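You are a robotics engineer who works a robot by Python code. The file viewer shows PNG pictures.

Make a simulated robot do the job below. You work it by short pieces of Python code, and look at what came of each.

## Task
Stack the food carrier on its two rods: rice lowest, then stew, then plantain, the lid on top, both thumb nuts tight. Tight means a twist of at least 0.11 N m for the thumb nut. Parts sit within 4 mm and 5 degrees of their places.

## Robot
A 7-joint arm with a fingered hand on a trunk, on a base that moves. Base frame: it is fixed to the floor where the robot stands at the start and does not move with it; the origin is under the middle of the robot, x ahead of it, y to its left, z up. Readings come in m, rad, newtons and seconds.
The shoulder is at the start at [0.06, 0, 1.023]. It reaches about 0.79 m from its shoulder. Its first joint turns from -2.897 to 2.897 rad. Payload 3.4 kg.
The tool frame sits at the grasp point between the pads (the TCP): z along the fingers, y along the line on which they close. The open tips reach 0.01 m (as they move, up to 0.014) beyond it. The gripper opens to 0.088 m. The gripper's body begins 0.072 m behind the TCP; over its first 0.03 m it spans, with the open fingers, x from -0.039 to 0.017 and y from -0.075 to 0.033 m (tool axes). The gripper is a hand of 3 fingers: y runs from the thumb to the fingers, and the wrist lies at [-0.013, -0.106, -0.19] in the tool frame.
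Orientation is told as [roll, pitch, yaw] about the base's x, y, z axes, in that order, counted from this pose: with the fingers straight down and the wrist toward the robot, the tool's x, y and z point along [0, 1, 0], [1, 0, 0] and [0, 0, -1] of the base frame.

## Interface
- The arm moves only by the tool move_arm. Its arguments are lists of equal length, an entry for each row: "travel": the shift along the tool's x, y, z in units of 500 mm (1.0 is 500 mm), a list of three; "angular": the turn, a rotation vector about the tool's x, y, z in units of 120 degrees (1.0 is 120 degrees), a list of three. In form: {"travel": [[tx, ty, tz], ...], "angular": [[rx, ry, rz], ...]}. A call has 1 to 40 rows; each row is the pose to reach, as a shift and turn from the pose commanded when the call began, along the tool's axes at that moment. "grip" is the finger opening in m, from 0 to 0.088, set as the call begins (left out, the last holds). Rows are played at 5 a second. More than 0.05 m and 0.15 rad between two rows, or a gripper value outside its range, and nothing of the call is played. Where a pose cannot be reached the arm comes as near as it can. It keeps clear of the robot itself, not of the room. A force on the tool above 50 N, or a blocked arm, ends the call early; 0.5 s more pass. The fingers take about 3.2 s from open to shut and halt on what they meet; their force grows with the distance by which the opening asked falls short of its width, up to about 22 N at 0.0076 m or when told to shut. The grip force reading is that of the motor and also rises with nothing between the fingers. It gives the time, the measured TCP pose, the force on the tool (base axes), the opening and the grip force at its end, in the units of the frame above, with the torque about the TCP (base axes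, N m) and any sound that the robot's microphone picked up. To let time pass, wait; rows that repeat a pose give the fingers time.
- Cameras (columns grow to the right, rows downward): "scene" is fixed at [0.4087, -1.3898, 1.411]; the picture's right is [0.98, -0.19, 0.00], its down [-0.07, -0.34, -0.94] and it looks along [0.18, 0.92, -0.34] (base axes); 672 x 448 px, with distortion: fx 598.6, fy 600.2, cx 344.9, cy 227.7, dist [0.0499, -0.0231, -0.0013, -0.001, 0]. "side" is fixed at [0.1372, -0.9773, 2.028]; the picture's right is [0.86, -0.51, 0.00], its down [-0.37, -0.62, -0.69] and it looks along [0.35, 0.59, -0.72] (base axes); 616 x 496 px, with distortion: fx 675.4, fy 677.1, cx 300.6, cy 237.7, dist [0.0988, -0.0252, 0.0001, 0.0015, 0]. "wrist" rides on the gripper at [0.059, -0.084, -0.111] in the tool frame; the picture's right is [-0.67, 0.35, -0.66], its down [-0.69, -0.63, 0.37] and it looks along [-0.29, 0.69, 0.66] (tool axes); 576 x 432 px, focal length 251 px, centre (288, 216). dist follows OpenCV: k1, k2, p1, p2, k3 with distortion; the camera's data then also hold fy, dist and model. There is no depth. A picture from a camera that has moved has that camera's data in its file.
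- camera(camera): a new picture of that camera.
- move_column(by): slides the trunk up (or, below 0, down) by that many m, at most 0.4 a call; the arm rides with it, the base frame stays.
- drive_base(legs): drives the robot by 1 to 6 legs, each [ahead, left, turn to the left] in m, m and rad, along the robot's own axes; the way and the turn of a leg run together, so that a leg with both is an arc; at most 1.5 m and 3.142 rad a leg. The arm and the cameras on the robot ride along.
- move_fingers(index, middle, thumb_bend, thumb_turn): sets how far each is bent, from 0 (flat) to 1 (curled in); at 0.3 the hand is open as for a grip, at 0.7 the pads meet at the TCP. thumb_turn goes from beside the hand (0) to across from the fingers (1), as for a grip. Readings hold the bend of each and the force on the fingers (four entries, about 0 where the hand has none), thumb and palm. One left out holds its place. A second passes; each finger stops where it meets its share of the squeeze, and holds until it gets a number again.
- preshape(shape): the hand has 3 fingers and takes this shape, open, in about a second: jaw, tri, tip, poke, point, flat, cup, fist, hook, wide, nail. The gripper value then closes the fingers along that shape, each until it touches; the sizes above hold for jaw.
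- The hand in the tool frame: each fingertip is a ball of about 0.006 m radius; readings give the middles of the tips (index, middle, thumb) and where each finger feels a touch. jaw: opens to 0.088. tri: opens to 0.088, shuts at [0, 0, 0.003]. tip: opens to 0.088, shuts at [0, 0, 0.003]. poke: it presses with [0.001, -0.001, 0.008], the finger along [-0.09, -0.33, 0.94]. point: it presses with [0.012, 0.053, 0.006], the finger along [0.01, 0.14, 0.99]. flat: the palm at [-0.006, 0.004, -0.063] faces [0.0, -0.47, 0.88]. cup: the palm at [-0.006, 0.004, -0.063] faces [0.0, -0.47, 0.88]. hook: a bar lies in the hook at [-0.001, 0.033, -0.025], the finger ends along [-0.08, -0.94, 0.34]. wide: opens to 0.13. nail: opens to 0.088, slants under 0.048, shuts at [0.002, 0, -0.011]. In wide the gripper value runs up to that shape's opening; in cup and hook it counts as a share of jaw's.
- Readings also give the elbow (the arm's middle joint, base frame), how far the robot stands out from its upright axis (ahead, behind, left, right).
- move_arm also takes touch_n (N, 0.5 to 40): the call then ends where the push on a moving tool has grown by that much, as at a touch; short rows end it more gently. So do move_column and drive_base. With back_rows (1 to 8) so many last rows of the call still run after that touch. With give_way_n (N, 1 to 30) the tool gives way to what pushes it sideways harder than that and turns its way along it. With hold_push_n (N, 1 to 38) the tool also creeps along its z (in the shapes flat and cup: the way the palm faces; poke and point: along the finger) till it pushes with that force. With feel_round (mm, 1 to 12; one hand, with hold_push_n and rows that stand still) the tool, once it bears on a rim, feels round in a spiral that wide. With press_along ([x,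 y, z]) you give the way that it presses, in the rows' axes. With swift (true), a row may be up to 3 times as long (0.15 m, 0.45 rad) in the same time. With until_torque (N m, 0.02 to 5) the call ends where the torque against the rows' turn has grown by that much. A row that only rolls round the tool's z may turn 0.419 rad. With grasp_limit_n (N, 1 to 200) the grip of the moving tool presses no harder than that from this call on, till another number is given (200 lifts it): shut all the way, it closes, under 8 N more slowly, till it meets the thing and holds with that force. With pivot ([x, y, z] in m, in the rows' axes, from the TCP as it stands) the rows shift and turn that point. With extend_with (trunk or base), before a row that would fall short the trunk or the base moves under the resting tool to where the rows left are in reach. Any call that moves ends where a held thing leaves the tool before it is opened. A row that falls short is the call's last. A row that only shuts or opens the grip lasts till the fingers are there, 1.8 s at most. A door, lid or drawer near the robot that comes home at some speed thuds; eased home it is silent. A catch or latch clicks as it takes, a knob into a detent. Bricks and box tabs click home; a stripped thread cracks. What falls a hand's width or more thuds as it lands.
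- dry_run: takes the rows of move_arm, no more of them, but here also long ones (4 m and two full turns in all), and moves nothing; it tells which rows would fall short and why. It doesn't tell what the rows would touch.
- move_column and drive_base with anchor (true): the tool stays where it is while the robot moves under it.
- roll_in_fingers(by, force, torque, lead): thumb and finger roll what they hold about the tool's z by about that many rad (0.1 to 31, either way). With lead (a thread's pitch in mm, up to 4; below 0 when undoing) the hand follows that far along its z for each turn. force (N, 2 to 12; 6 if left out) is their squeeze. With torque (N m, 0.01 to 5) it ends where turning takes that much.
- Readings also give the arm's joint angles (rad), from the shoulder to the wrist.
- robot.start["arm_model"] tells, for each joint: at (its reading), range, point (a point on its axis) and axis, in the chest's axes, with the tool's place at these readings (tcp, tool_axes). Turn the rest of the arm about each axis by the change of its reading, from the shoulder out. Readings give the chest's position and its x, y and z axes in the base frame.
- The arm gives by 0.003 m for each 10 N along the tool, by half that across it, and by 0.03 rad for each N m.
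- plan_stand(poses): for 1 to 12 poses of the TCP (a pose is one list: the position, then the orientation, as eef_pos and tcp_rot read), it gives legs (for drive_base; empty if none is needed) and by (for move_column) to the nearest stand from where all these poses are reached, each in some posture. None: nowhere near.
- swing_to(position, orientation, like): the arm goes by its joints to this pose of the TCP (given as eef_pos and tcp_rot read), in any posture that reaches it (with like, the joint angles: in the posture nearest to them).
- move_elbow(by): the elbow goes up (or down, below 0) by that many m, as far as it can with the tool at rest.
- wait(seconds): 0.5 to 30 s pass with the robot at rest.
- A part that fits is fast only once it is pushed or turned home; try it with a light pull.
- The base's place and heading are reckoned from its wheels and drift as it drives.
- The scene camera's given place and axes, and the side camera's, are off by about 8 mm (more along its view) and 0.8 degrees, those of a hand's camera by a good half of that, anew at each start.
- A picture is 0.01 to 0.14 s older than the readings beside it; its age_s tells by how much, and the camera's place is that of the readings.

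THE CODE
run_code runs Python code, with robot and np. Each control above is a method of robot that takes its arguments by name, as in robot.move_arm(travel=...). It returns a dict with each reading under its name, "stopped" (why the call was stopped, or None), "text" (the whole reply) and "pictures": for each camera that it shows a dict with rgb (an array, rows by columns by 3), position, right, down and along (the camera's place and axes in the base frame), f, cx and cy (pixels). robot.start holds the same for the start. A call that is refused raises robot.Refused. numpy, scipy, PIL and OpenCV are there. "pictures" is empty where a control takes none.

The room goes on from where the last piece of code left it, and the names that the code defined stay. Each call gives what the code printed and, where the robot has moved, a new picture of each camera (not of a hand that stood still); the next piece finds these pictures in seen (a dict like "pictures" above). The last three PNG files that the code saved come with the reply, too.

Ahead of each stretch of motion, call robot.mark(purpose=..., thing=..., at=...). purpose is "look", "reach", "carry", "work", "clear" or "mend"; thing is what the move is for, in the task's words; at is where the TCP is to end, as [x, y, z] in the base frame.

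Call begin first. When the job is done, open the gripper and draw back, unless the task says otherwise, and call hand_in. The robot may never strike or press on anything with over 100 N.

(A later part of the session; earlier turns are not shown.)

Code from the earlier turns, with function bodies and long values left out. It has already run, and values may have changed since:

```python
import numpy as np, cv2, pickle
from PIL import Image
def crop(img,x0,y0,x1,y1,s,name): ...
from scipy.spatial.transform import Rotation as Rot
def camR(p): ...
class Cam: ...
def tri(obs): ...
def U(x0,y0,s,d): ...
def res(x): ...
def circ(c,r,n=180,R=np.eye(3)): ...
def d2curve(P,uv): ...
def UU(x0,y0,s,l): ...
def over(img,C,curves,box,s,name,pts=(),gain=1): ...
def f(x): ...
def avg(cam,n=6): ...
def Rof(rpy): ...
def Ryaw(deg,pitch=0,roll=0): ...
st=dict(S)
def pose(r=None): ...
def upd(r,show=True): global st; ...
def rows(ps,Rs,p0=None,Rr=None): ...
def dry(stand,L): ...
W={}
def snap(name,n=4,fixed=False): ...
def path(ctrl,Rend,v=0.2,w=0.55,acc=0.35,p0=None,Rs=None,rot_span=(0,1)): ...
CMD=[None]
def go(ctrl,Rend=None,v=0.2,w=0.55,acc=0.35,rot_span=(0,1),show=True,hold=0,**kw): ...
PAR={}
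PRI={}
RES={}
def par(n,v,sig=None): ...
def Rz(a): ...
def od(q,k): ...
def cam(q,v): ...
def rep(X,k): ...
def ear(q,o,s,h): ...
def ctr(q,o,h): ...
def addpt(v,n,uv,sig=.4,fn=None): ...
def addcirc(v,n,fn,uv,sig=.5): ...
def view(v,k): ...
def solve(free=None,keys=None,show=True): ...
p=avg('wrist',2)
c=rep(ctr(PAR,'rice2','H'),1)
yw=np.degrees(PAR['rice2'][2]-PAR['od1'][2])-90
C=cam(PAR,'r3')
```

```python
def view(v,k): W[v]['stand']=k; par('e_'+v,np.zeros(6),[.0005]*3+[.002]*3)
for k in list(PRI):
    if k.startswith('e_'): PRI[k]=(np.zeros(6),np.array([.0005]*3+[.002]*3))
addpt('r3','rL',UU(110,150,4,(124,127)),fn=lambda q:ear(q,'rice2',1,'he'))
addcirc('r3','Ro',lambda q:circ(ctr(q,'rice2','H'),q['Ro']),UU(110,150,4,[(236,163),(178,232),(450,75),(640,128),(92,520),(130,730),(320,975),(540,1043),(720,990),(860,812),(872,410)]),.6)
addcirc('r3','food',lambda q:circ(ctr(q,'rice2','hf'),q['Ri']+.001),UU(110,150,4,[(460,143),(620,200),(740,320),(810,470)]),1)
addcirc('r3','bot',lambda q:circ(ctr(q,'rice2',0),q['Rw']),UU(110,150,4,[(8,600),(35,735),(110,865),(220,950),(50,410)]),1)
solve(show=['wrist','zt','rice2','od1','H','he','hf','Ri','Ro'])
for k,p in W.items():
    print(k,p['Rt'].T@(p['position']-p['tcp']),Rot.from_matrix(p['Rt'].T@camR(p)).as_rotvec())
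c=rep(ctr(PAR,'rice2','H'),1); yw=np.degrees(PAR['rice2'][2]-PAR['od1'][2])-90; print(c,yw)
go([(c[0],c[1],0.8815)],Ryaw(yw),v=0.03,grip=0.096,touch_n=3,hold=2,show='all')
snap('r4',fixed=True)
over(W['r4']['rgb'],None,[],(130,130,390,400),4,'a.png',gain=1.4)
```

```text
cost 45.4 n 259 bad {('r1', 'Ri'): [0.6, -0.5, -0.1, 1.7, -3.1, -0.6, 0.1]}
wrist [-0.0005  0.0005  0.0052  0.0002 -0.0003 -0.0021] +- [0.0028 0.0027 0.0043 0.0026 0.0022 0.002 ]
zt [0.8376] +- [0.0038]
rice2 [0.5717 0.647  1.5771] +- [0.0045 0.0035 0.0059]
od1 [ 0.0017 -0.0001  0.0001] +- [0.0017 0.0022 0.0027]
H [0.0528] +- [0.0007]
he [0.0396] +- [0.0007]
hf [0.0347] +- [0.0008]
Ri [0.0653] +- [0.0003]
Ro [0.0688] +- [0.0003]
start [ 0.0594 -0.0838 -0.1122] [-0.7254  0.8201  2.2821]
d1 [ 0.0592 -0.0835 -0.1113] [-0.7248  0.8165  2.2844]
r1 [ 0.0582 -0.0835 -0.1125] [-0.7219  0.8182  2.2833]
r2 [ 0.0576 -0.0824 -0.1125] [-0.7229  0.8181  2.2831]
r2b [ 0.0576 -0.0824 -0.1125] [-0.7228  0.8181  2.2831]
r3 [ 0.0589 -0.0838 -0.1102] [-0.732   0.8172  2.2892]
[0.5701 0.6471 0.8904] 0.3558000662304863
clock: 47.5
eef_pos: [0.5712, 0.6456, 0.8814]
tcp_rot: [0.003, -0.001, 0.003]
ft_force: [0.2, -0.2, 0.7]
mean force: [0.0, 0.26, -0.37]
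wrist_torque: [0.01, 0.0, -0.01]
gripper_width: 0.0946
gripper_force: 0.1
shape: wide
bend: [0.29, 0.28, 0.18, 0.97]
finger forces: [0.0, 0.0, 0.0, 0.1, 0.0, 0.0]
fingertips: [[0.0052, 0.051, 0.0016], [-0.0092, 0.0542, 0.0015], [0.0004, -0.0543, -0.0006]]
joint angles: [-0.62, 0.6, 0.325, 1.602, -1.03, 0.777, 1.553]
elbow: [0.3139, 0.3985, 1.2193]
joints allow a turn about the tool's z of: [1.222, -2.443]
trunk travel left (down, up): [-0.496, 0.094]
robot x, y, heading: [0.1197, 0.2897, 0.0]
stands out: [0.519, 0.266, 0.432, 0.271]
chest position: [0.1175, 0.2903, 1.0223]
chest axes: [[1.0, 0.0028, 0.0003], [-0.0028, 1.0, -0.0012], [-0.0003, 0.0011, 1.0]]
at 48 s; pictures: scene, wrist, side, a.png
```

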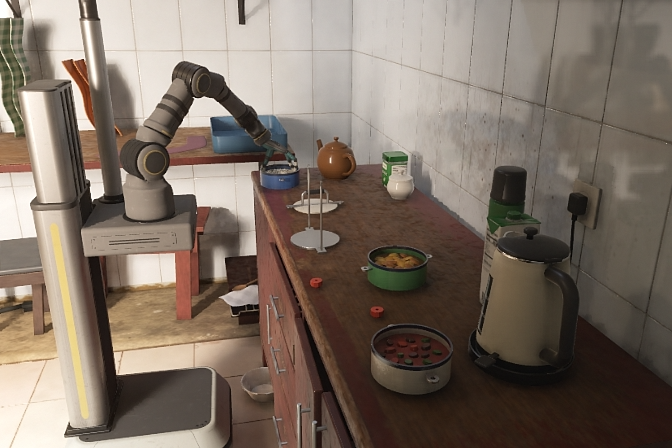

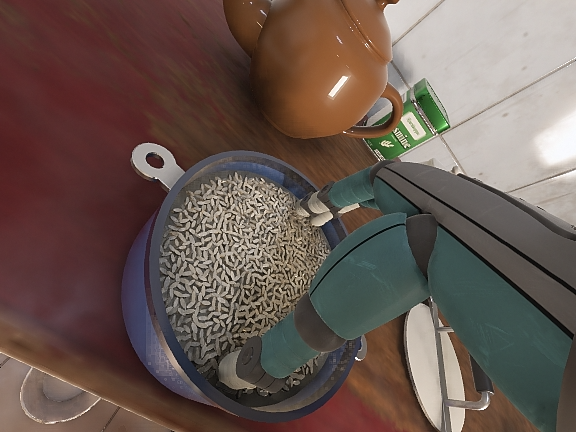

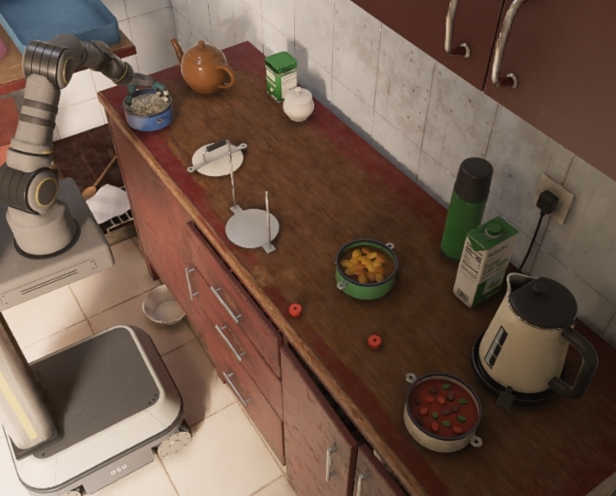

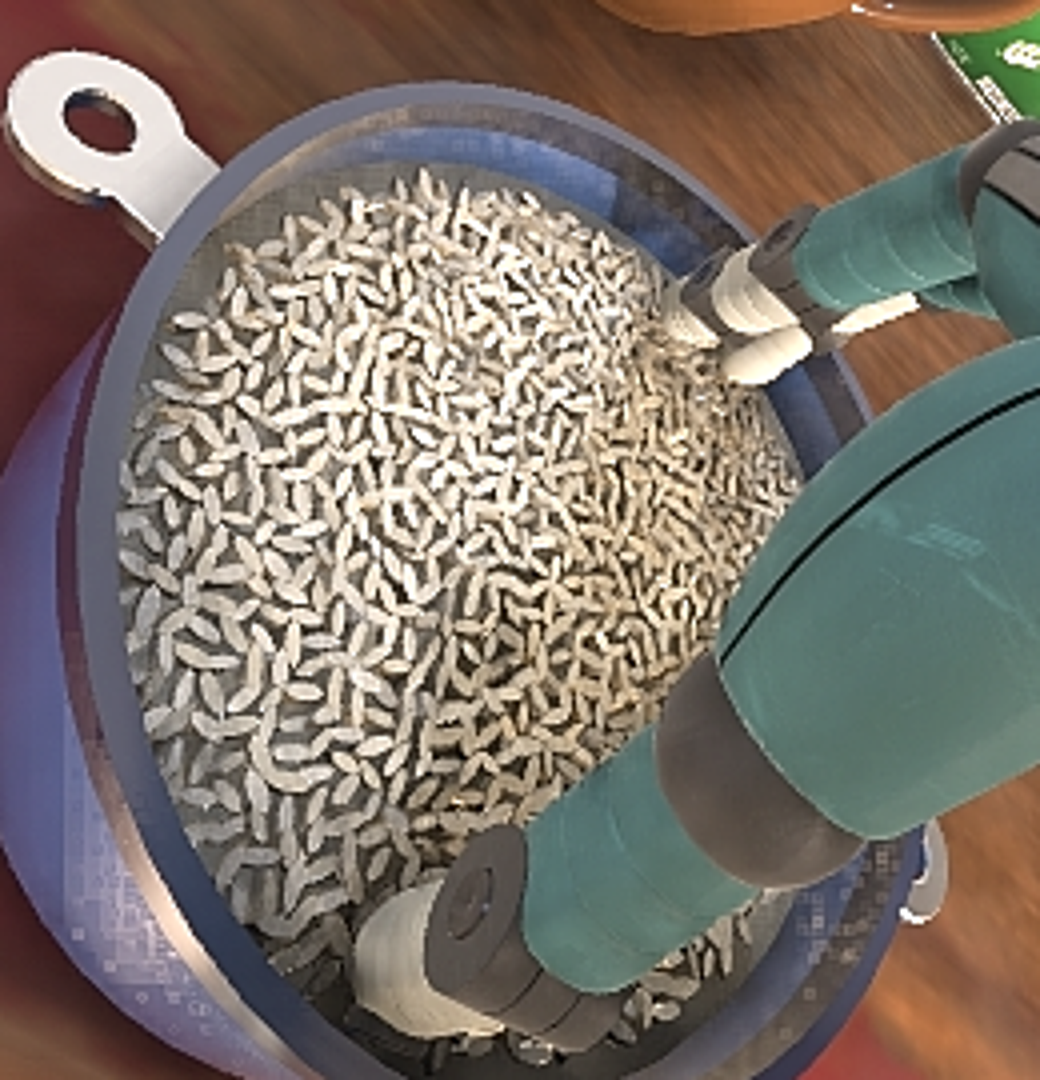

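```python
def still(n=3,show=True,**kw):
    r=robot.move_arm(travel=[[0,0,0]]*n,angular=[[0,0,0]]*n,**kw); upd(r,show)
    if r['stopped'] or 'hold_push_n' in kw or 'give_way_n' in kw: CMD[0]=None
    return r
still(3,grip=0.118,show='all')
snap('r5')
over(W['r5']['rgb'],None,[],(120,130,390,432),3.5,'a.png',gain=1.4)
```

```text
clock: 49.6
eef_pos: [0.5711, 0.6457, 0.8815]
tcp_rot: [0.005, -0.003, 0.003]
ft_force: [0.4, -0.3, 0.0]
mean force: [-0.3, -0.17, -0.8]
wrist_torque: [0.0, -0.05, -0.01]
gripper_width: 0.1146
gripper_force: 0.1
shape: wide
bend: [0.22, 0.24, 0.06, 1.0]
finger forces: [2.3, 4.0, 0.0, 0.0, 6.4, 0.1]
fingertips: [[0.0048, 0.0606, -0.0066], [-0.0089, 0.059, -0.0037], [-0.0004, -0.0569, -0.0026]]
touch: [[0.0095, 0.0665, -0.004], [-0.0138, 0.0667, -0.0036], [0.0028, -0.0648, 0.0008]]
joint angles: [-0.621, 0.599, 0.323, 1.602, -1.033, 0.777, 1.557]
elbow: [0.3139, 0.3985, 1.2193]
joints allow a turn about the tool's z of: [1.222, -2.443]
trunk travel left (down, up): [-0.496, 0.094]
robot x, y, heading: [0.1197, 0.2897, 0.0]
stands out: [0.525, 0.266, 0.432, 0.271]
chest position: [0.1175, 0.2904, 1.0223]
chest axes: [[1.0, 0.0028, 0.0003], [-0.0028, 1.0, -0.0012], [-0.0003, 0.0012, 1.0]]
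at 50 s; pictures: scene, wrist, side, a.png
```

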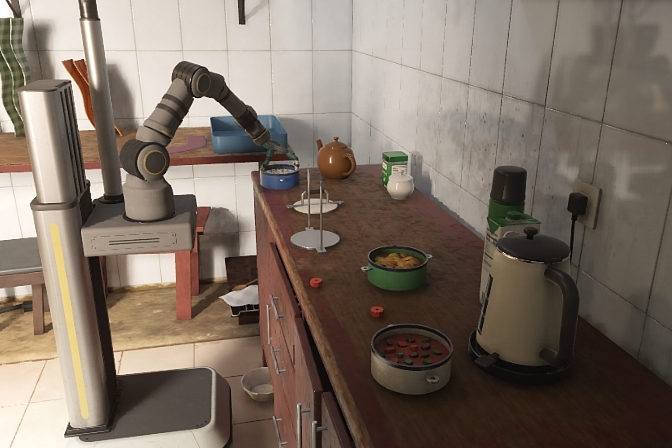

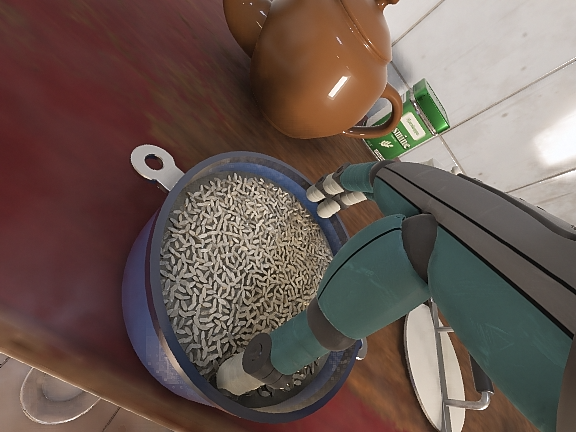

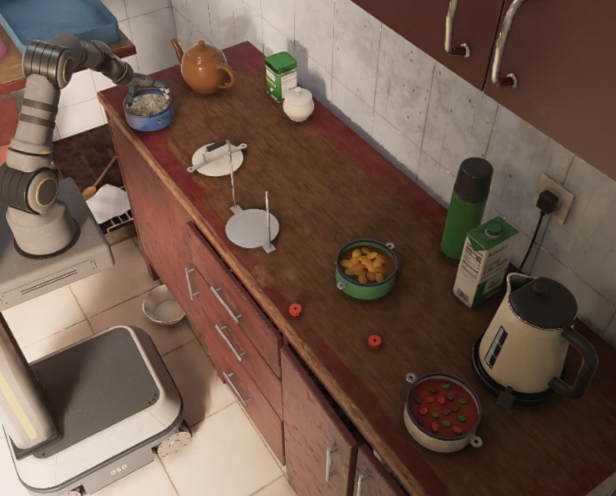

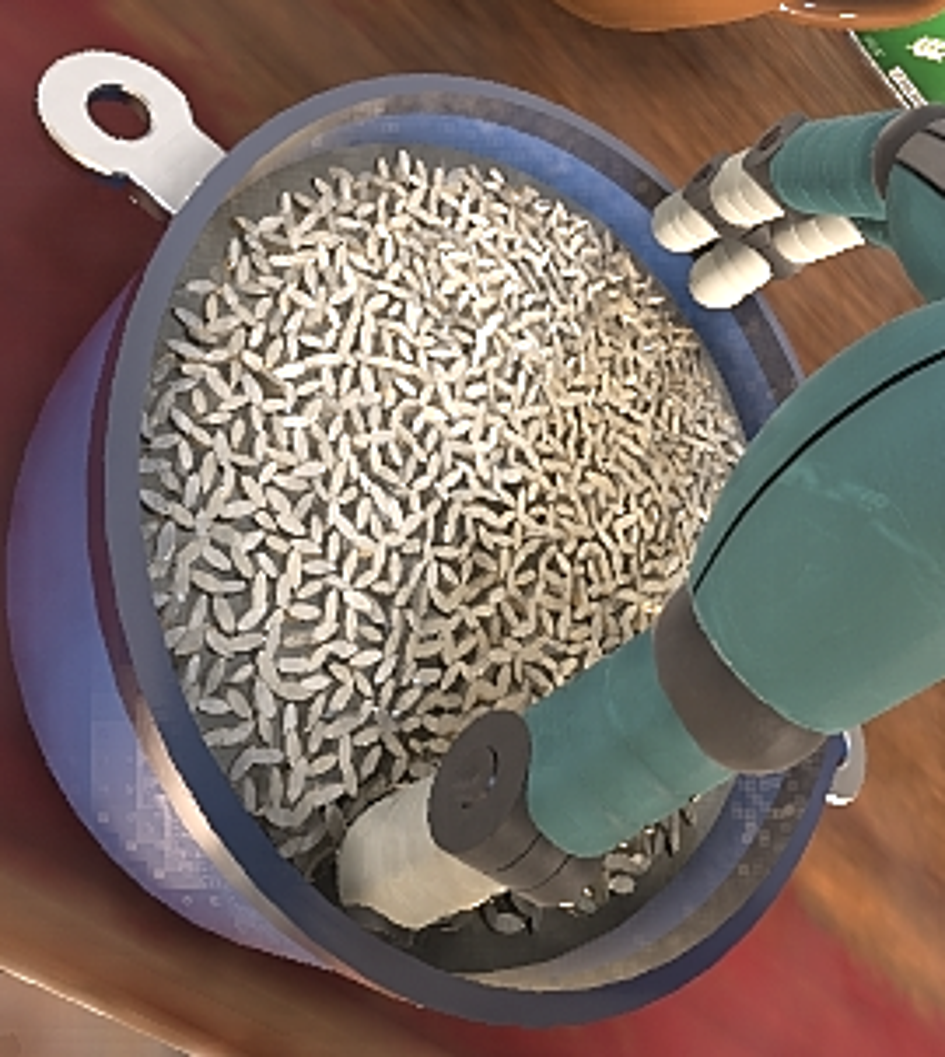

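```python
still(3,grip=0.13,show='all')
snap('r6')
robot.mark(purpose='carry',thing='rice',at=[0.614,0.093,0.885])
p,R=CMD[0]
go([p+[0,0,0.02]],v=0.025,hold=3,show='all')
snap('r7',fixed=True)
over(W['r7']['rgb'],None,[],(120,130,390,432),3.5,'a.png',gain=1.4)
over(W['r7']['scene']['rgb'],None,[],(240,120,320,200),10,'b.png',gain=1.4)
```

```text
clock: 51.4
eef_pos: [0.5711, 0.6457, 0.8816]
tcp_rot: [0.005, -0.001, 0.003]
ft_force: [0.7, 0.3, -0.4]
mean force: [0.07, -0.01, -2.31]
wrist_torque: [0.02, -0.03, -0.05]
gripper_width: 0.13
gripper_force: 0.0
shape: wide
bend: [0.09, 0.09, 0.0, 1.0]
finger forces: [0.0, 0.1, 0.0, 0.0, 0.0, 0.0]
fingertips: [[0.0052, 0.0734, -0.0148], [-0.0086, 0.0771, -0.016], [0.0018, -0.0719, -0.0126]]
joint angles: [-0.62, 0.599, 0.325, 1.602, -1.03, 0.777, 1.555]
elbow: [0.3139, 0.3985, 1.2193]
joints allow a turn about the tool's z of: [1.222, -2.443]
trunk travel left (down, up): [-0.496, 0.094]
robot x, y, heading: [0.1197, 0.2897, 0.0]
stands out: [0.539, 0.266, 0.432, 0.271]
chest position: [0.1175, 0.2903, 1.0224]
chest axes: [[1.0, 0.0028, 0.0003], [-0.0028, 1.0, -0.0011], [-0.0003, 0.0011, 1.0]]
clock: 53.6
eef_pos: [0.571, 0.6477, 0.9023]
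tcp_rot: [0.005, -0.001, 0.003]
ft_force: [0.2, -0.1, 0.0]
mean force: [-0.22, -0.22, 0.25]
wrist_torque: [0.03, 0.01, -0.01]
gripper_width: 0.1297
gripper_force: 0.0
shape: wide
bend: [0.13, 0.15, 0.0, 1.0]
finger forces: [0.1, 0.1, 0.0, 0.1, 0.0, 0.0]
fingertips: [[0.005, 0.0693, -0.012], [-0.0092, 0.0711, -0.011], [0.0012, -0.0715, -0.0127]]
joint angles: [-0.607, 0.565, 0.344, 1.588, -0.99, 0.81, 1.503]
elbow: [0.3089, 0.3945, 1.2228]
joints allow a turn about the tool's z of: [1.222, -2.443]
trunk travel left (down, up): [-0.496, 0.094]
robot x, y, heading: [0.1197, 0.2897, 0.0]
stands out: [0.534, 0.266, 0.432, 0.271]
chest position: [0.1175, 0.2903, 1.0223]
chest axes: [[1.0, 0.0028, 0.0003], [-0.0028, 1.0, -0.0011], [-0.0003, 0.0011, 1.0]]
at 54 s; pictures: scene, wrist, side, a.png, b.png
```

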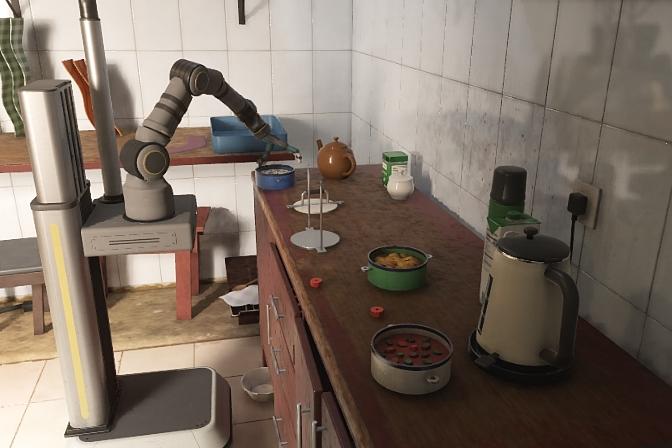

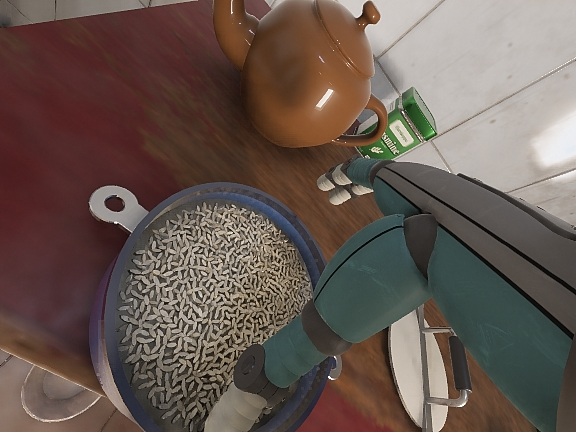

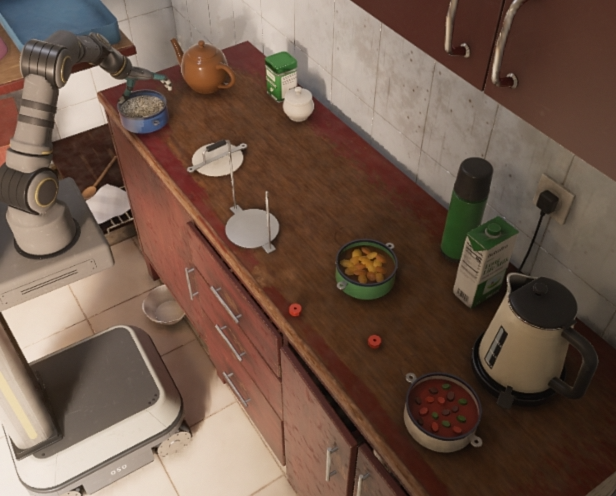

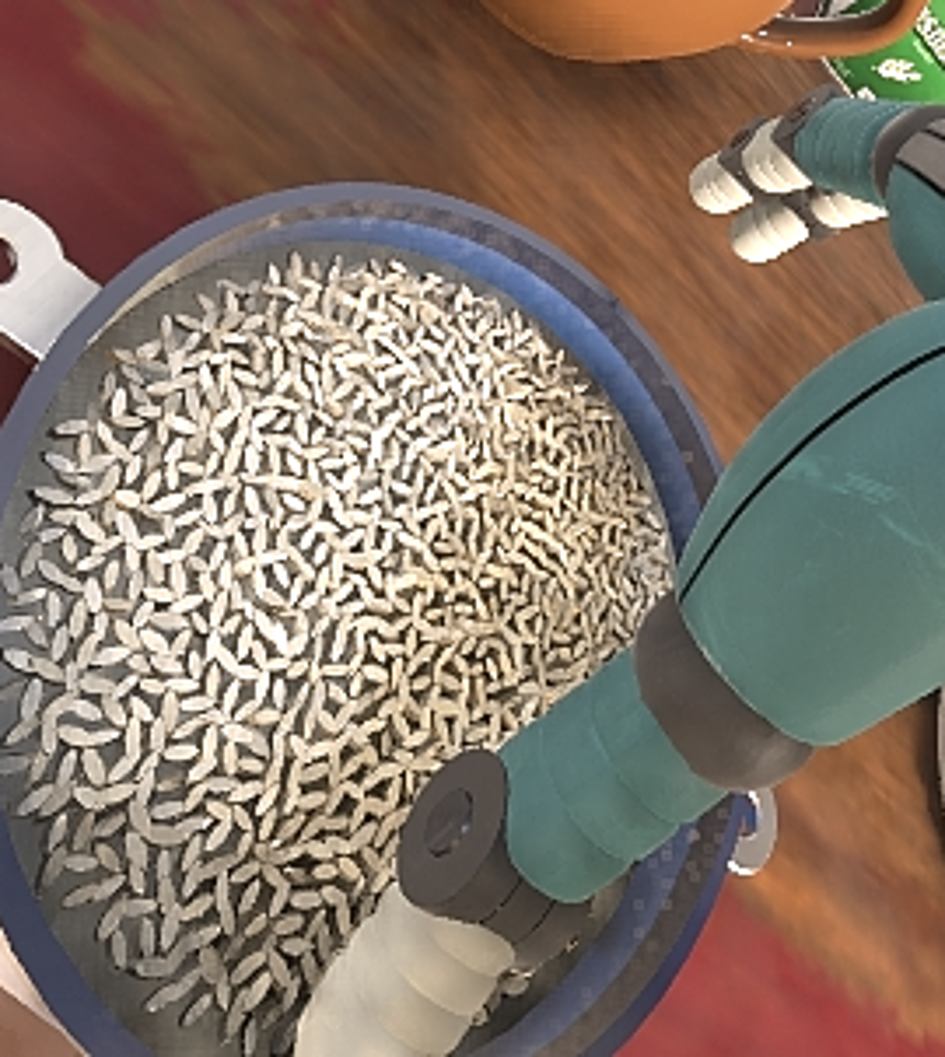

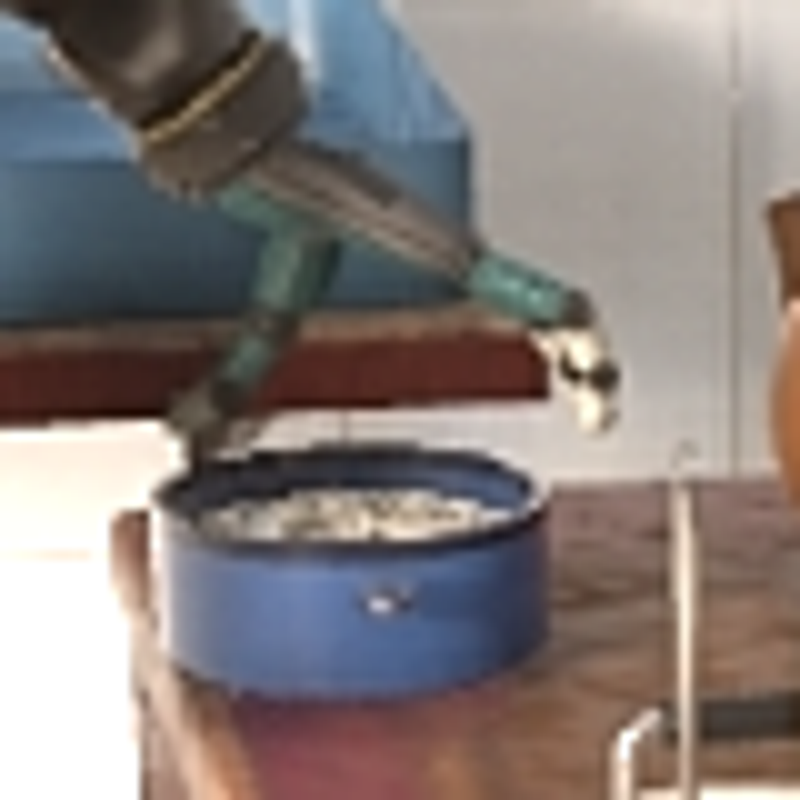

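```python
# nominal camera mount, mean over the pictures
ks=['start','d1','r1','r2b','r3','r4','r7']
MT=np.mean([W[k]['Rt'].T@(W[k]['position']-W[k]['tcp']) for k in ks],0); MR=Rot.from_matrix([W[k]['Rt'].T@camR(W[k]) for k in ks]).mean().as_matrix()
print(MT,MR.T)
PTOOL=dict(position=MT,right=MR[:,0],down=MR[:,1],along=MR[:,2],f=250.9,cx=288.,cy=216.)
_cam=cam
def cam(q,v):
    if v=='tool': return Cam(PTOOL,q['wrist'])
    return _cam(q,v)
ims=[]
for k in('r3','r5','r7'):
    C=cam(PAR,'tool'); cu=[circ(t,0.006,40,C.R) for t in W[k]['tips'][:2]]
    ims.append(over(W[k]['rgb'],C,cu,(285,160,365,240),8,None,W[k]['tips'][:2],gain=1.3))
def mont(ims,name):
    o=Image.new('RGB',(sum(i.width for i in ims),max(i.height for i in ims)));x=0
    for i in ims: o.paste(i,(x,0));x+=i.width
    o.save(name)
mont(ims,'b.png')
over(W['r7']['rgb'],None,[],(80,170,350,432),4,'a.png',gain=1.5)
over(W['r6']['rgb'],None,[],(80,120,400,432),3,'c.png',gain=1.5)
```

```text
[ 0.0587 -0.0833 -0.1116] [[-0.6702  0.3484 -0.6553]
 [-0.6851 -0.63    0.3657]
 [-0.2855  0.694   0.6609]]
at 54 s; pictures: b.png, a.png, c.png
```

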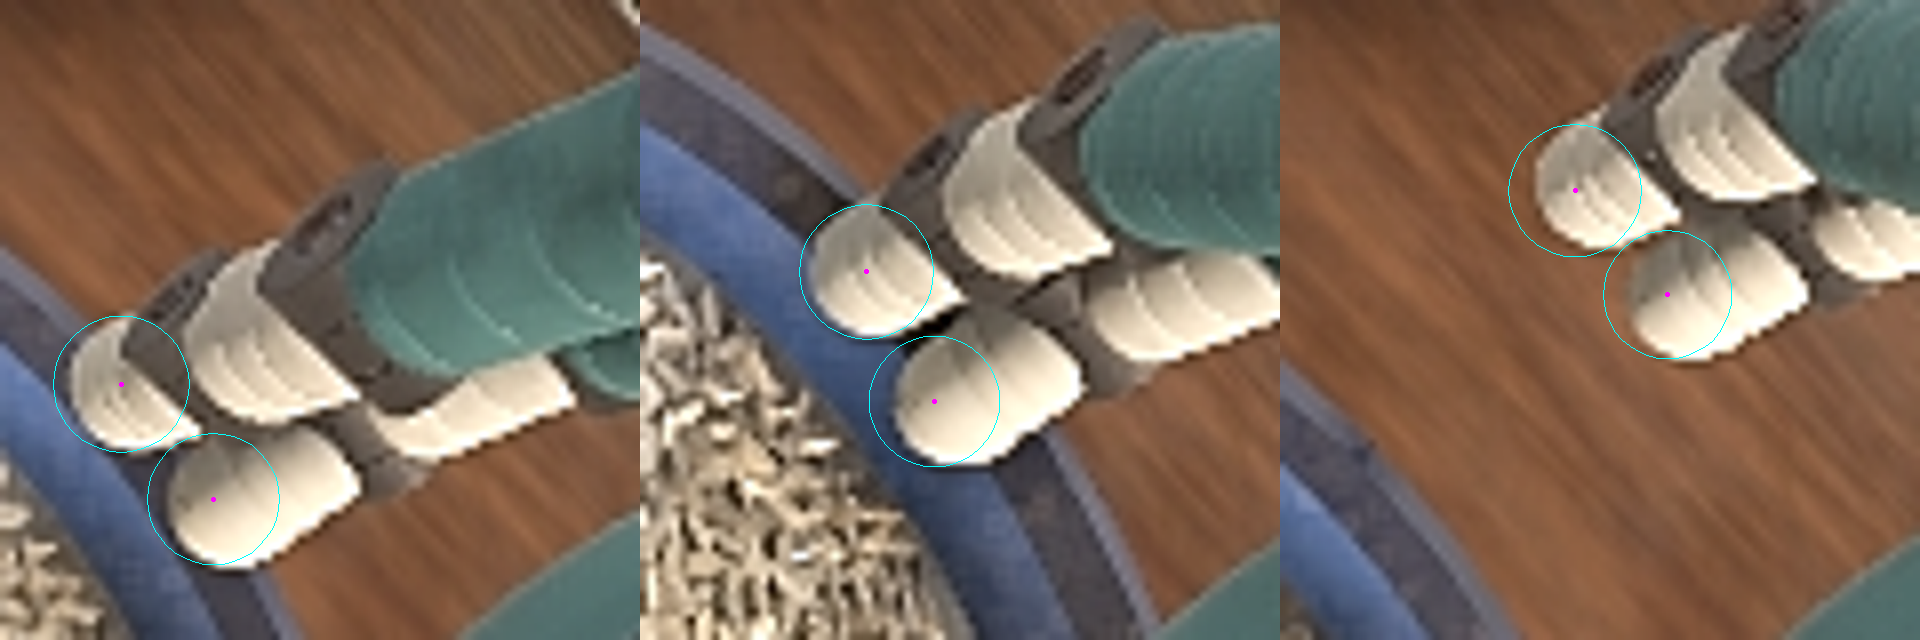

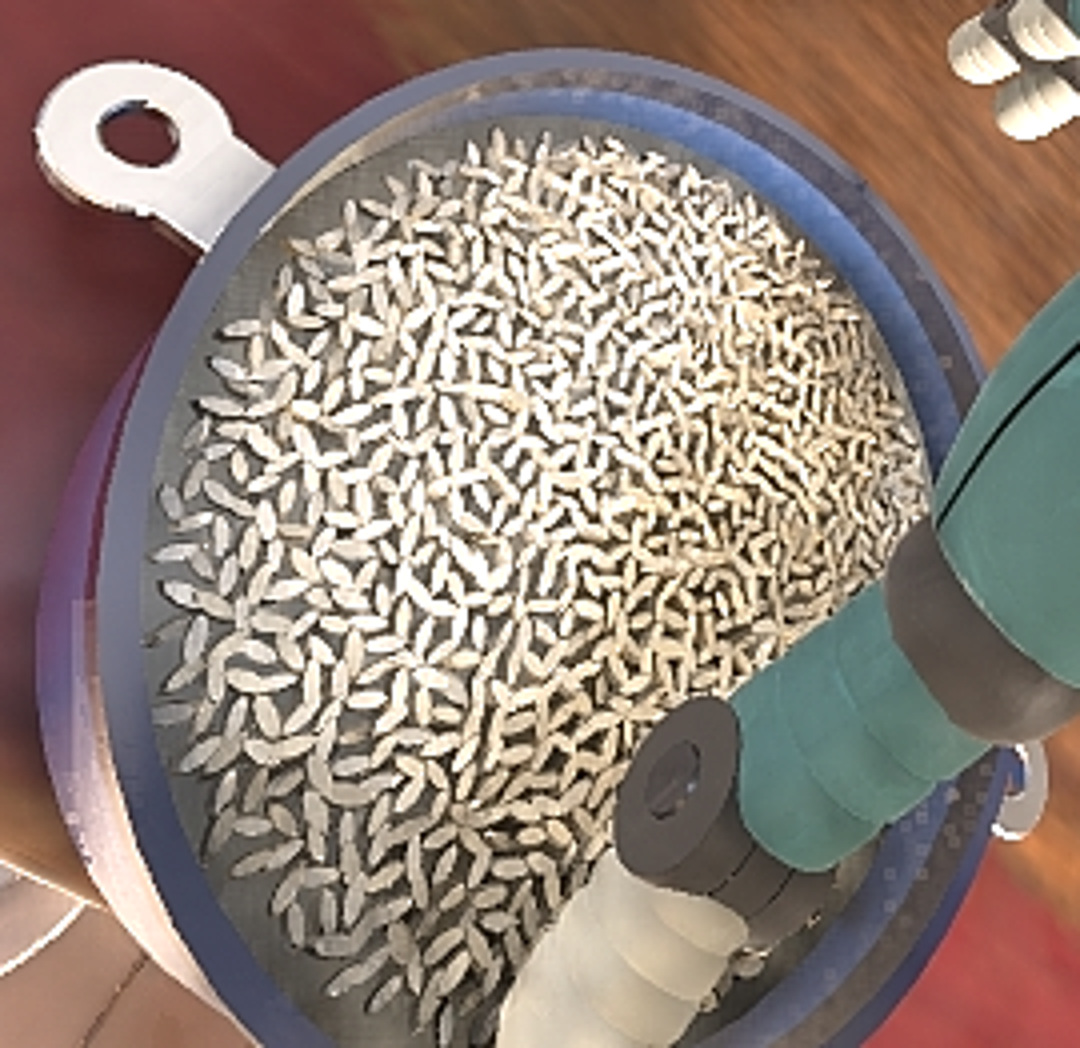

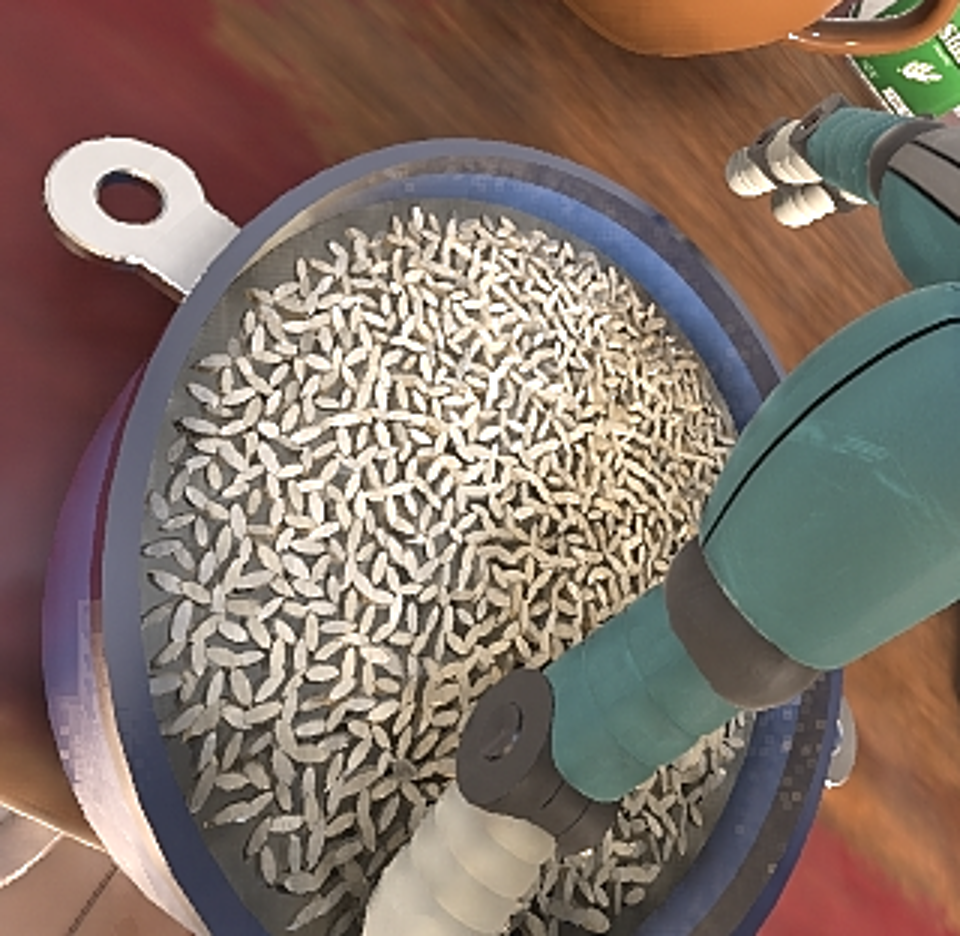

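```python
view('r7',1);view('r6',1);view('r5',1); par('rice3',[.553,.647,1.58]); par('rice25',[.572,.647,1.58])
addpt('r7','rL',UU(80,170,4,(138,133)),fn=lambda q:ear(q,'rice3',1,'he'))
addcirc('r7','Ro',lambda q:circ(ctr(q,'rice3','H'),q['Ro']),UU(80,170,4,[(277,168),(208,252),(560,47),(860,178),(980,378),(98,640),(135,860),(240,1025),(990,830),(850,1010)]),.6)
addcirc('r7','bot',lambda q:circ(ctr(q,'rice3',0),q['Rw']),UU(80,170,4,[(36,660),(60,810),(104,906),(200,1012),(70,480)]),1)
addpt('r6','rL',UU(80,120,3,(129,196)),fn=lambda q:ear(q,'rice3',1,'he'))
addcirc('r6','Ro',lambda q:circ(ctr(q,'rice3','H'),q['Ro']),UU(80,120,3,[(240,229),(186,295),(460,137),(660,210),(784,372),(104,610),(135,790),(195,920),(842,680),(826,790),(745,920)]),.6)
addpt('r5','rL',UU(120,130,3.5,(118,113)),fn=lambda q:ear(q,'rice25',1,'he'))
addcirc('r5','Ro',lambda q:circ(ctr(q,'rice25','H'),q['Ro']),UU(120,130,3.5,[(227,155),(174,217),(410,72),(660,175),(802,390),(105,480),(160,730),(345,962),(570,1025),(750,930),(826,805)]),.6)
def tw(q,v,pt):  # tool point -> world, by the camera's pose
    C=cam(q,v);T=cam(q,'tool'); return C.t+C.R@T.R.T@(np.asarray(pt)-T.t)
def wt(q,v,X):
    C=cam(q,v);T=cam(q,'tool'); return T.t+T.R@C.R.T@(np.asarray(X)-C.t)
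RES['touch5']=(None,lambda q,C:np.array([(wt(q,'r5',ctr(q,'rice25','H'))[1]-0.0013)/0.0006]))
for k,l in dict(r3=[(133,385),(228,502)],r5=[(238,272),(312,400)],r7=[(315,185),(408,295)]).items():
    for i in(0,1): addpt('tool',k+str(i),UU(285,160,8,l[i]),2.0,fn=lambda q,t=W[k]['tips'][i]:t)
solve(show=['wrist','zt','rice3','od1','H','he','hf','Ri','Ro','Rw','a','rod','hr'])
def RG(yaw,pitch,roll=0): return Ryaw(yaw,pitch,roll)
print(RG(0,13))
c=rep(ctr(PAR,'rice3','H'),1); ye=np.degrees(PAR['rice3'][2]-PAR['od1'][2]); print(c,ye)
def uvec(d): return np.array([np.cos(np.radians(d)),np.sin(np.radians(d)),0])
def dry2(stand,L):
    r=robot.dry_run(**rows([np.array(p)-[stand[0],stand[1],0] for p,R in L],[R for p,R in L])); print(stand,r['text'])
g=c+0.0665*uvec(ye-58); h=np.array([.614,.093,0])+0.0665*uvec(35)
dry2((0,0),[((g[0],g[1],.93),RG(ye-58,13)),((g[0],g[1],.875),RG(ye-58,13)),((h[0],h[1]+.2,1.09),RG(35,13)),((h[0],h[1],1.09),RG(35,13)),((h[0],h[1],.875),RG(35,13))])
g2=np.array([.686,-.543,0])+0.0665*uvec(39); g3=np.array([.765,-.178,0])+0.0665*uvec(-44)
dry2((0.03,-.51),[((g2[0],g2[1],.93),RG(39,13)),((g2[0],g2[1],.875),RG(39,13)),((h[0],h[1]-.2,1.09),RG(35,13)),((h[0],h[1],1.09),RG(35,13)),((h[0],h[1],.92),RG(35,13)),((g3[0],g3[1],.95),RG(-44,13)),((g3[0],g3[1],.875),RG(-44,13))])
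```

```text
cost 104.9 n 333 bad {('r1', 'Ri'): [0.6, -0.4, -0.1, 1.7, -3.0, -0.5, 0.1], ('r7', 'Ro'): [0.1, -1.1, 1.0, 0.5, -1.5, -1.5, 1.7, -0.3, 1.3, -11.4], ('r7', 'bot'): [-0.6, -0.0, 1.2, 3.6, -0.9], ('r6', 'Ro'): [0.2, -0.1, 0.1, 1.0, -0.6, -1.6, -0.4, 2.4, 0.0, 2.1, -9.0], ('r5', 'Ro'): [-0.5, 0.6, 0.9, -1.0, -3.3, 0.3, -0.4, -0.4, 0.1, 0.3, 1.1]}
wrist [-0.0018  0.0004  0.008   0.0004  0.0006 -0.0021] +- [0.0007 0.0007 0.001  0.0023 0.002  0.0019]
zt [0.8346] +- [0.0012]
rice3 [0.5581 0.6471 1.6321] +- [0.0021 0.0019 0.0052]
od1 [ 0.002   0.0007 -0.0002] +- [0.0016 0.0022 0.0027]
H [0.0524] +- [0.0007]
he [0.0393] +- [0.0007]
hf [0.0344] +- [0.0008]
Ri [0.0654] +- [0.0003]
Ro [0.0689] +- [0.0003]
Rw [0.0679] +- [0.0003]
a [0.0834] +- [0.0003]
rod [0.6174 0.0934 1.6203] +- [0.0013 0.0012 0.0043]
hr [0.1828] +- [0.0008]
[[ 0.      0.9744 -0.225 ]
 [ 1.      0.      0.    ]
 [ 0.     -0.225  -0.9744]]
[0.556  0.6465 0.8871] 93.52118851903484
(0, 0) every row is in reach
fingertips at the last pose, as now bent (base frame): [[0.724, 0.175, 0.872], [0.732, 0.164, 0.871], [0.614, 0.093, 0.905]]
(0.03, -0.51) would fall short: row 1, 2, 4 (row 1: the arm is stretched; short by 0.034 m and 0.035 rad; another posture of the arm reaches the last pose; with extend_with the robot looks for a place from which the rows are in reach)
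fingertips at the last pose, as now bent (base frame): [[0.837, 0.24, 0.871], [0.828, 0.229, 0.87], [0.736, 0.332, 0.904]]
at 54 s; pictures: scene, wrist, side
```

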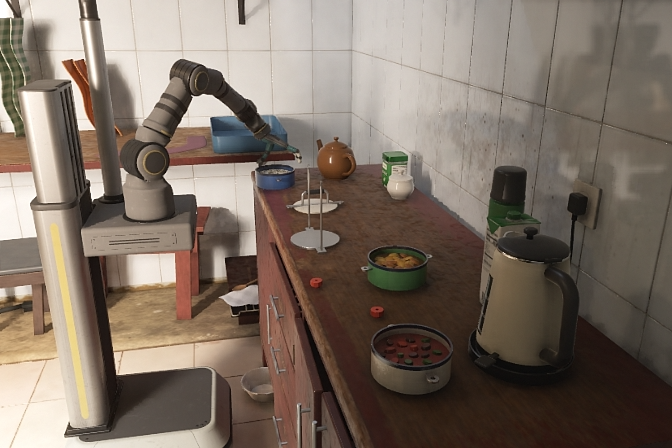

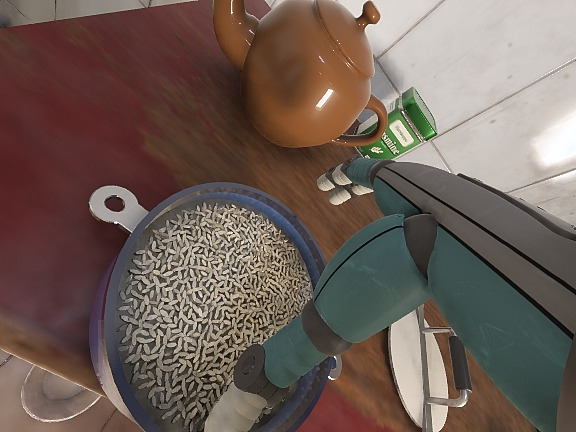

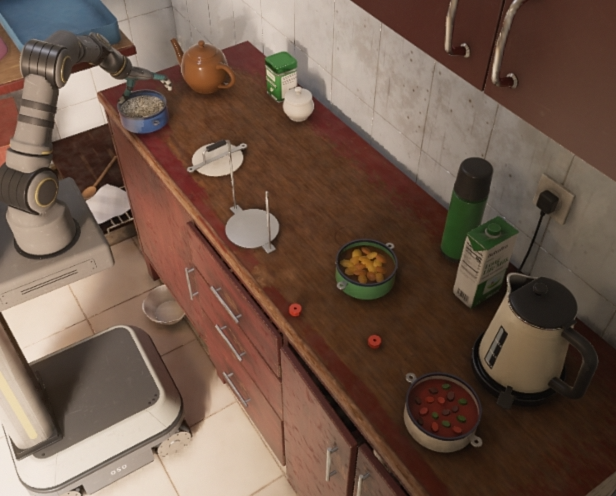

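```python
addcirc('r7','Ro',lambda q:circ(ctr(q,'rice3','H'),q['Ro']),UU(80,170,4,[(277,168),(208,252),(560,47),(860,178),(980,378),(98,640),(135,860),(240,1025),(990,830)]),.6)
addcirc('r6','Ro',lambda q:circ(ctr(q,'rice3','H'),q['Ro']),UU(80,120,3,[(240,229),(186,295),(460,137),(660,210),(784,372),(104,610),(135,790),(195,920),(842,680),(826,790)]),.6)
print('teapot',tri([(cam(PAR,'scene'),(336,162)),(cam(PAR,'side'),(204,68))]))
robot.mark(purpose='mend',thing='rice',at=[g[0],g[1],0.874])
upd(robot.preshape(shape='jaw'))
go([(0.585,0.66,0.922),(g[0],g[1],0.915)],RG(ye-58,13),v=0.04,w=0.35,grip=0.03)
snap('r8',fixed=True); view('r8',1)
over(W['r8']['rgb'],cam(PAR,'r8'),[circ(ctr(PAR,'rice3','H'),PAR['Ro'])],(60,150,400,432),3.5,'a.png',[ear(PAR,'rice3',s,'he') for s in(1,-1)]+[tw(PAR,'r8',t) for t in W['r8']['tips']],gain=1.4)
over(W['r8']['scene']['rgb'],None,[],(240,110,330,200),10,'b.png',gain=1.4)
```

```text
teapot [0.7882 0.7276 0.8843]
{'stopped': None, 'clock': 54.5, 'eef_pos': [0.571, 0.6477, 0.9022], 'tcp_rot': [0.005, -0.001, 0.003], 'ft_force': [0.3, -0.1, 0.4], 'wrist_torque': [0.01, 0.0, -0.02], 'gripper_width': 0.0878, 'gripper_force': 0.1, 'finger forces': [0.0, 0.0, 0.0, 0.0, 0.0, 0.0], 'fingertips': [[0.0054, 0.0499, 0.002], [-0.0096, 0.0527, 0.0027], [0.0008, -0.0511, 0.0004]]}
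{'stopped': None, 'clock': 57.5, 'eef_pos': [0.6109, 0.6844, 0.9159], 'tcp_rot': [0.002, 0.228, 0.62], 'ft_force': [0.0, 0.0, -0.3], 'wrist_torque': [0.04, 0.04, 0.02], 'gripper_width': 0.0303, 'gripper_force': 0.1, 'finger forces': [0.0, 0.0, 0.0, 0.1, 0.0, 0.0], 'fingertips': [[0.0054, 0.0202, 0.003], [-0.0092, 0.0207, 0.0027], [-0.0002, -0.0228, 0.0025]]}
  extra {"joints allow a turn about the tool's z of": [0.873, -0.873]}
at 58 s; pictures: scene, wrist, side, a.png, b.png
```

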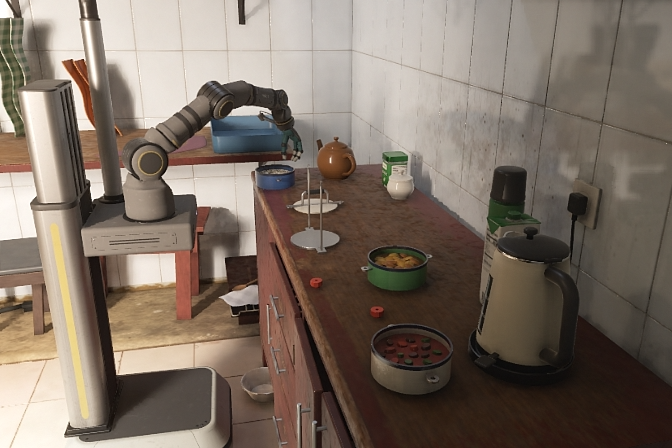

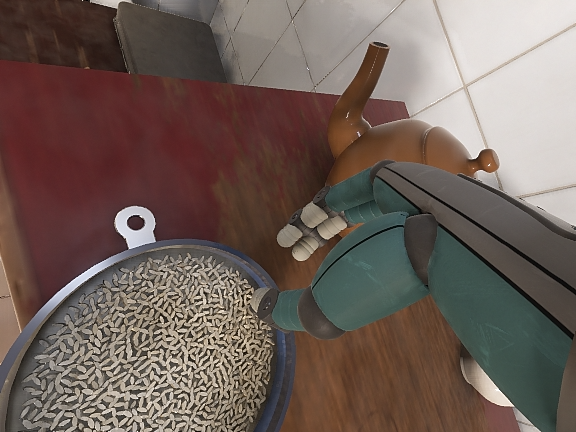

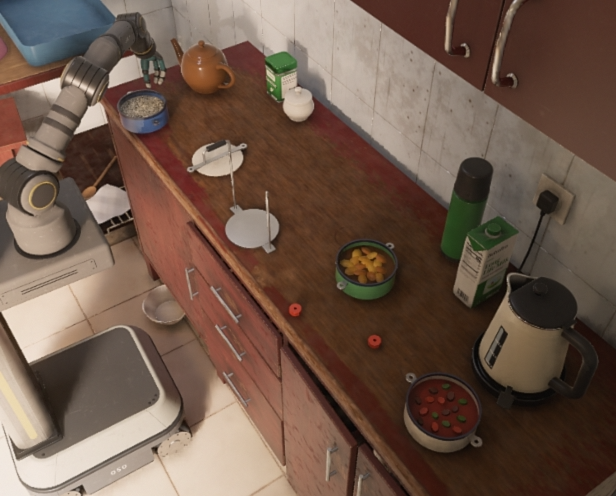

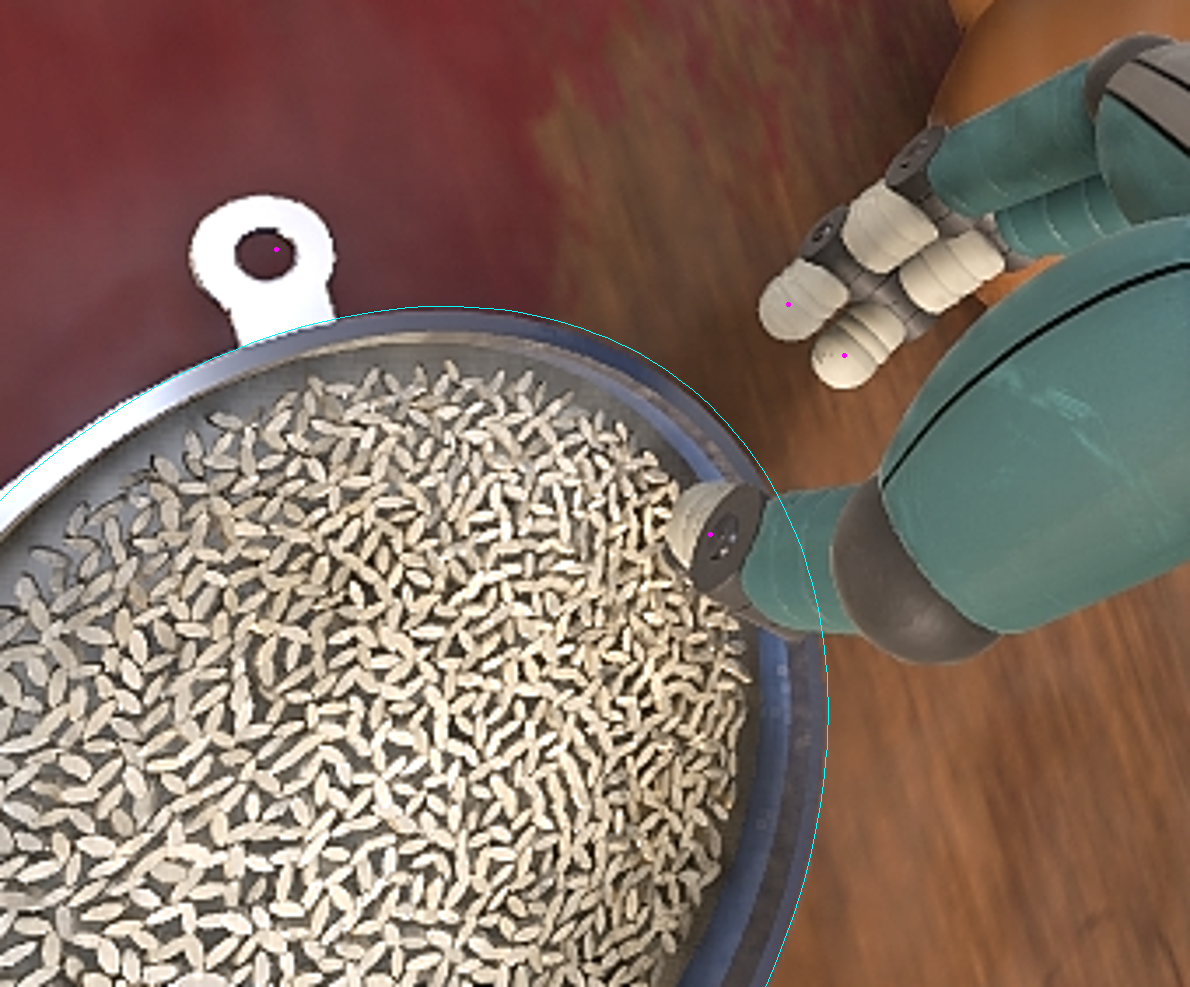

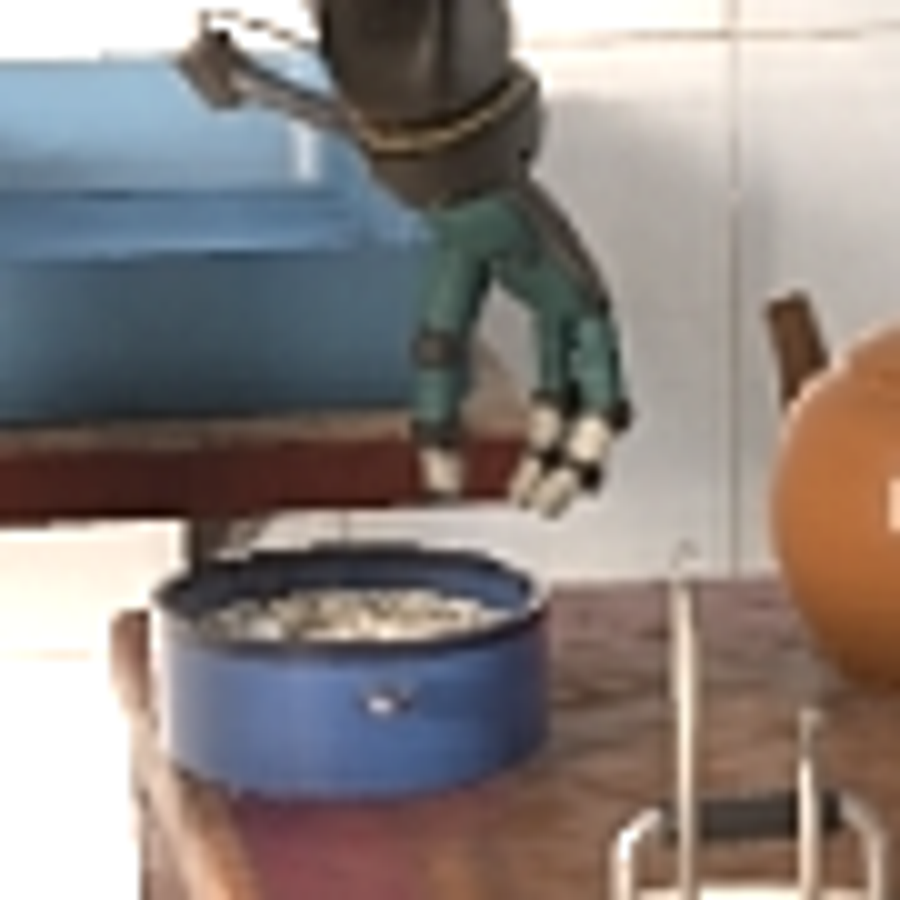

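```python
T=cam(PAR,'tool')
def onx(uv,x):
    d=T.ray(np.array(uv,float)); return T.t+d*(x-T.t[0])/d[0]
for x in(.006,.008,.01):
    print(x,'r8 IP',onx(UU(60,150,3.5,(725,538)),x),'r3 IP',onx(UU(110,150,4,(565,765)),x),'idx DIP',onx(UU(60,150,3.5,(823,237)),x+.005),'PIP',onx(UU(60,150,3.5,(917,160)),x+.007))
print(W['r8']['tips'])
over(W['r8']['rgb'],None,[],(235,170,365,350),6,'a.png',gain=1.7)
p=avg('scene',12); over(p['rgb'],cam(PAR,'scene'),[],(270,120,315,170),20,'b.png',[tw(PAR,'r8',t) for t in W['r8']['tips']],gain=1.5)
p=avg('side',12); over(p['rgb'],cam(PAR,'side'),[],(130,45,175,95),20,'c.png',[tw(PAR,'r8',t) for t in W['r8']['tips']],gain=1.5)
```

```text
0.006 r8 IP [ 0.006 -0.03  -0.013] r3 IP [ 0.006  -0.0468 -0.0141] idx DIP [ 0.011   0.0263 -0.0085] PIP [ 0.013  0.031 -0.03 ]
0.008 r8 IP [ 0.008  -0.0319 -0.0165] r3 IP [ 0.008  -0.048  -0.0177] idx DIP [ 0.013   0.0218 -0.0126] PIP [ 0.015   0.0261 -0.0334]
0.01 r8 IP [ 0.01   -0.0338 -0.0201] r3 IP [ 0.01   -0.0492 -0.0212] idx DIP [ 0.015   0.0173 -0.0168] PIP [ 0.017   0.0212 -0.0368]
[[ 0.0054  0.0202  0.003 ]
 [-0.0092  0.0207  0.0027]
 [-0.0002 -0.0228  0.0025]]
at 58 s; pictures: a.png, b.png, c.png
```

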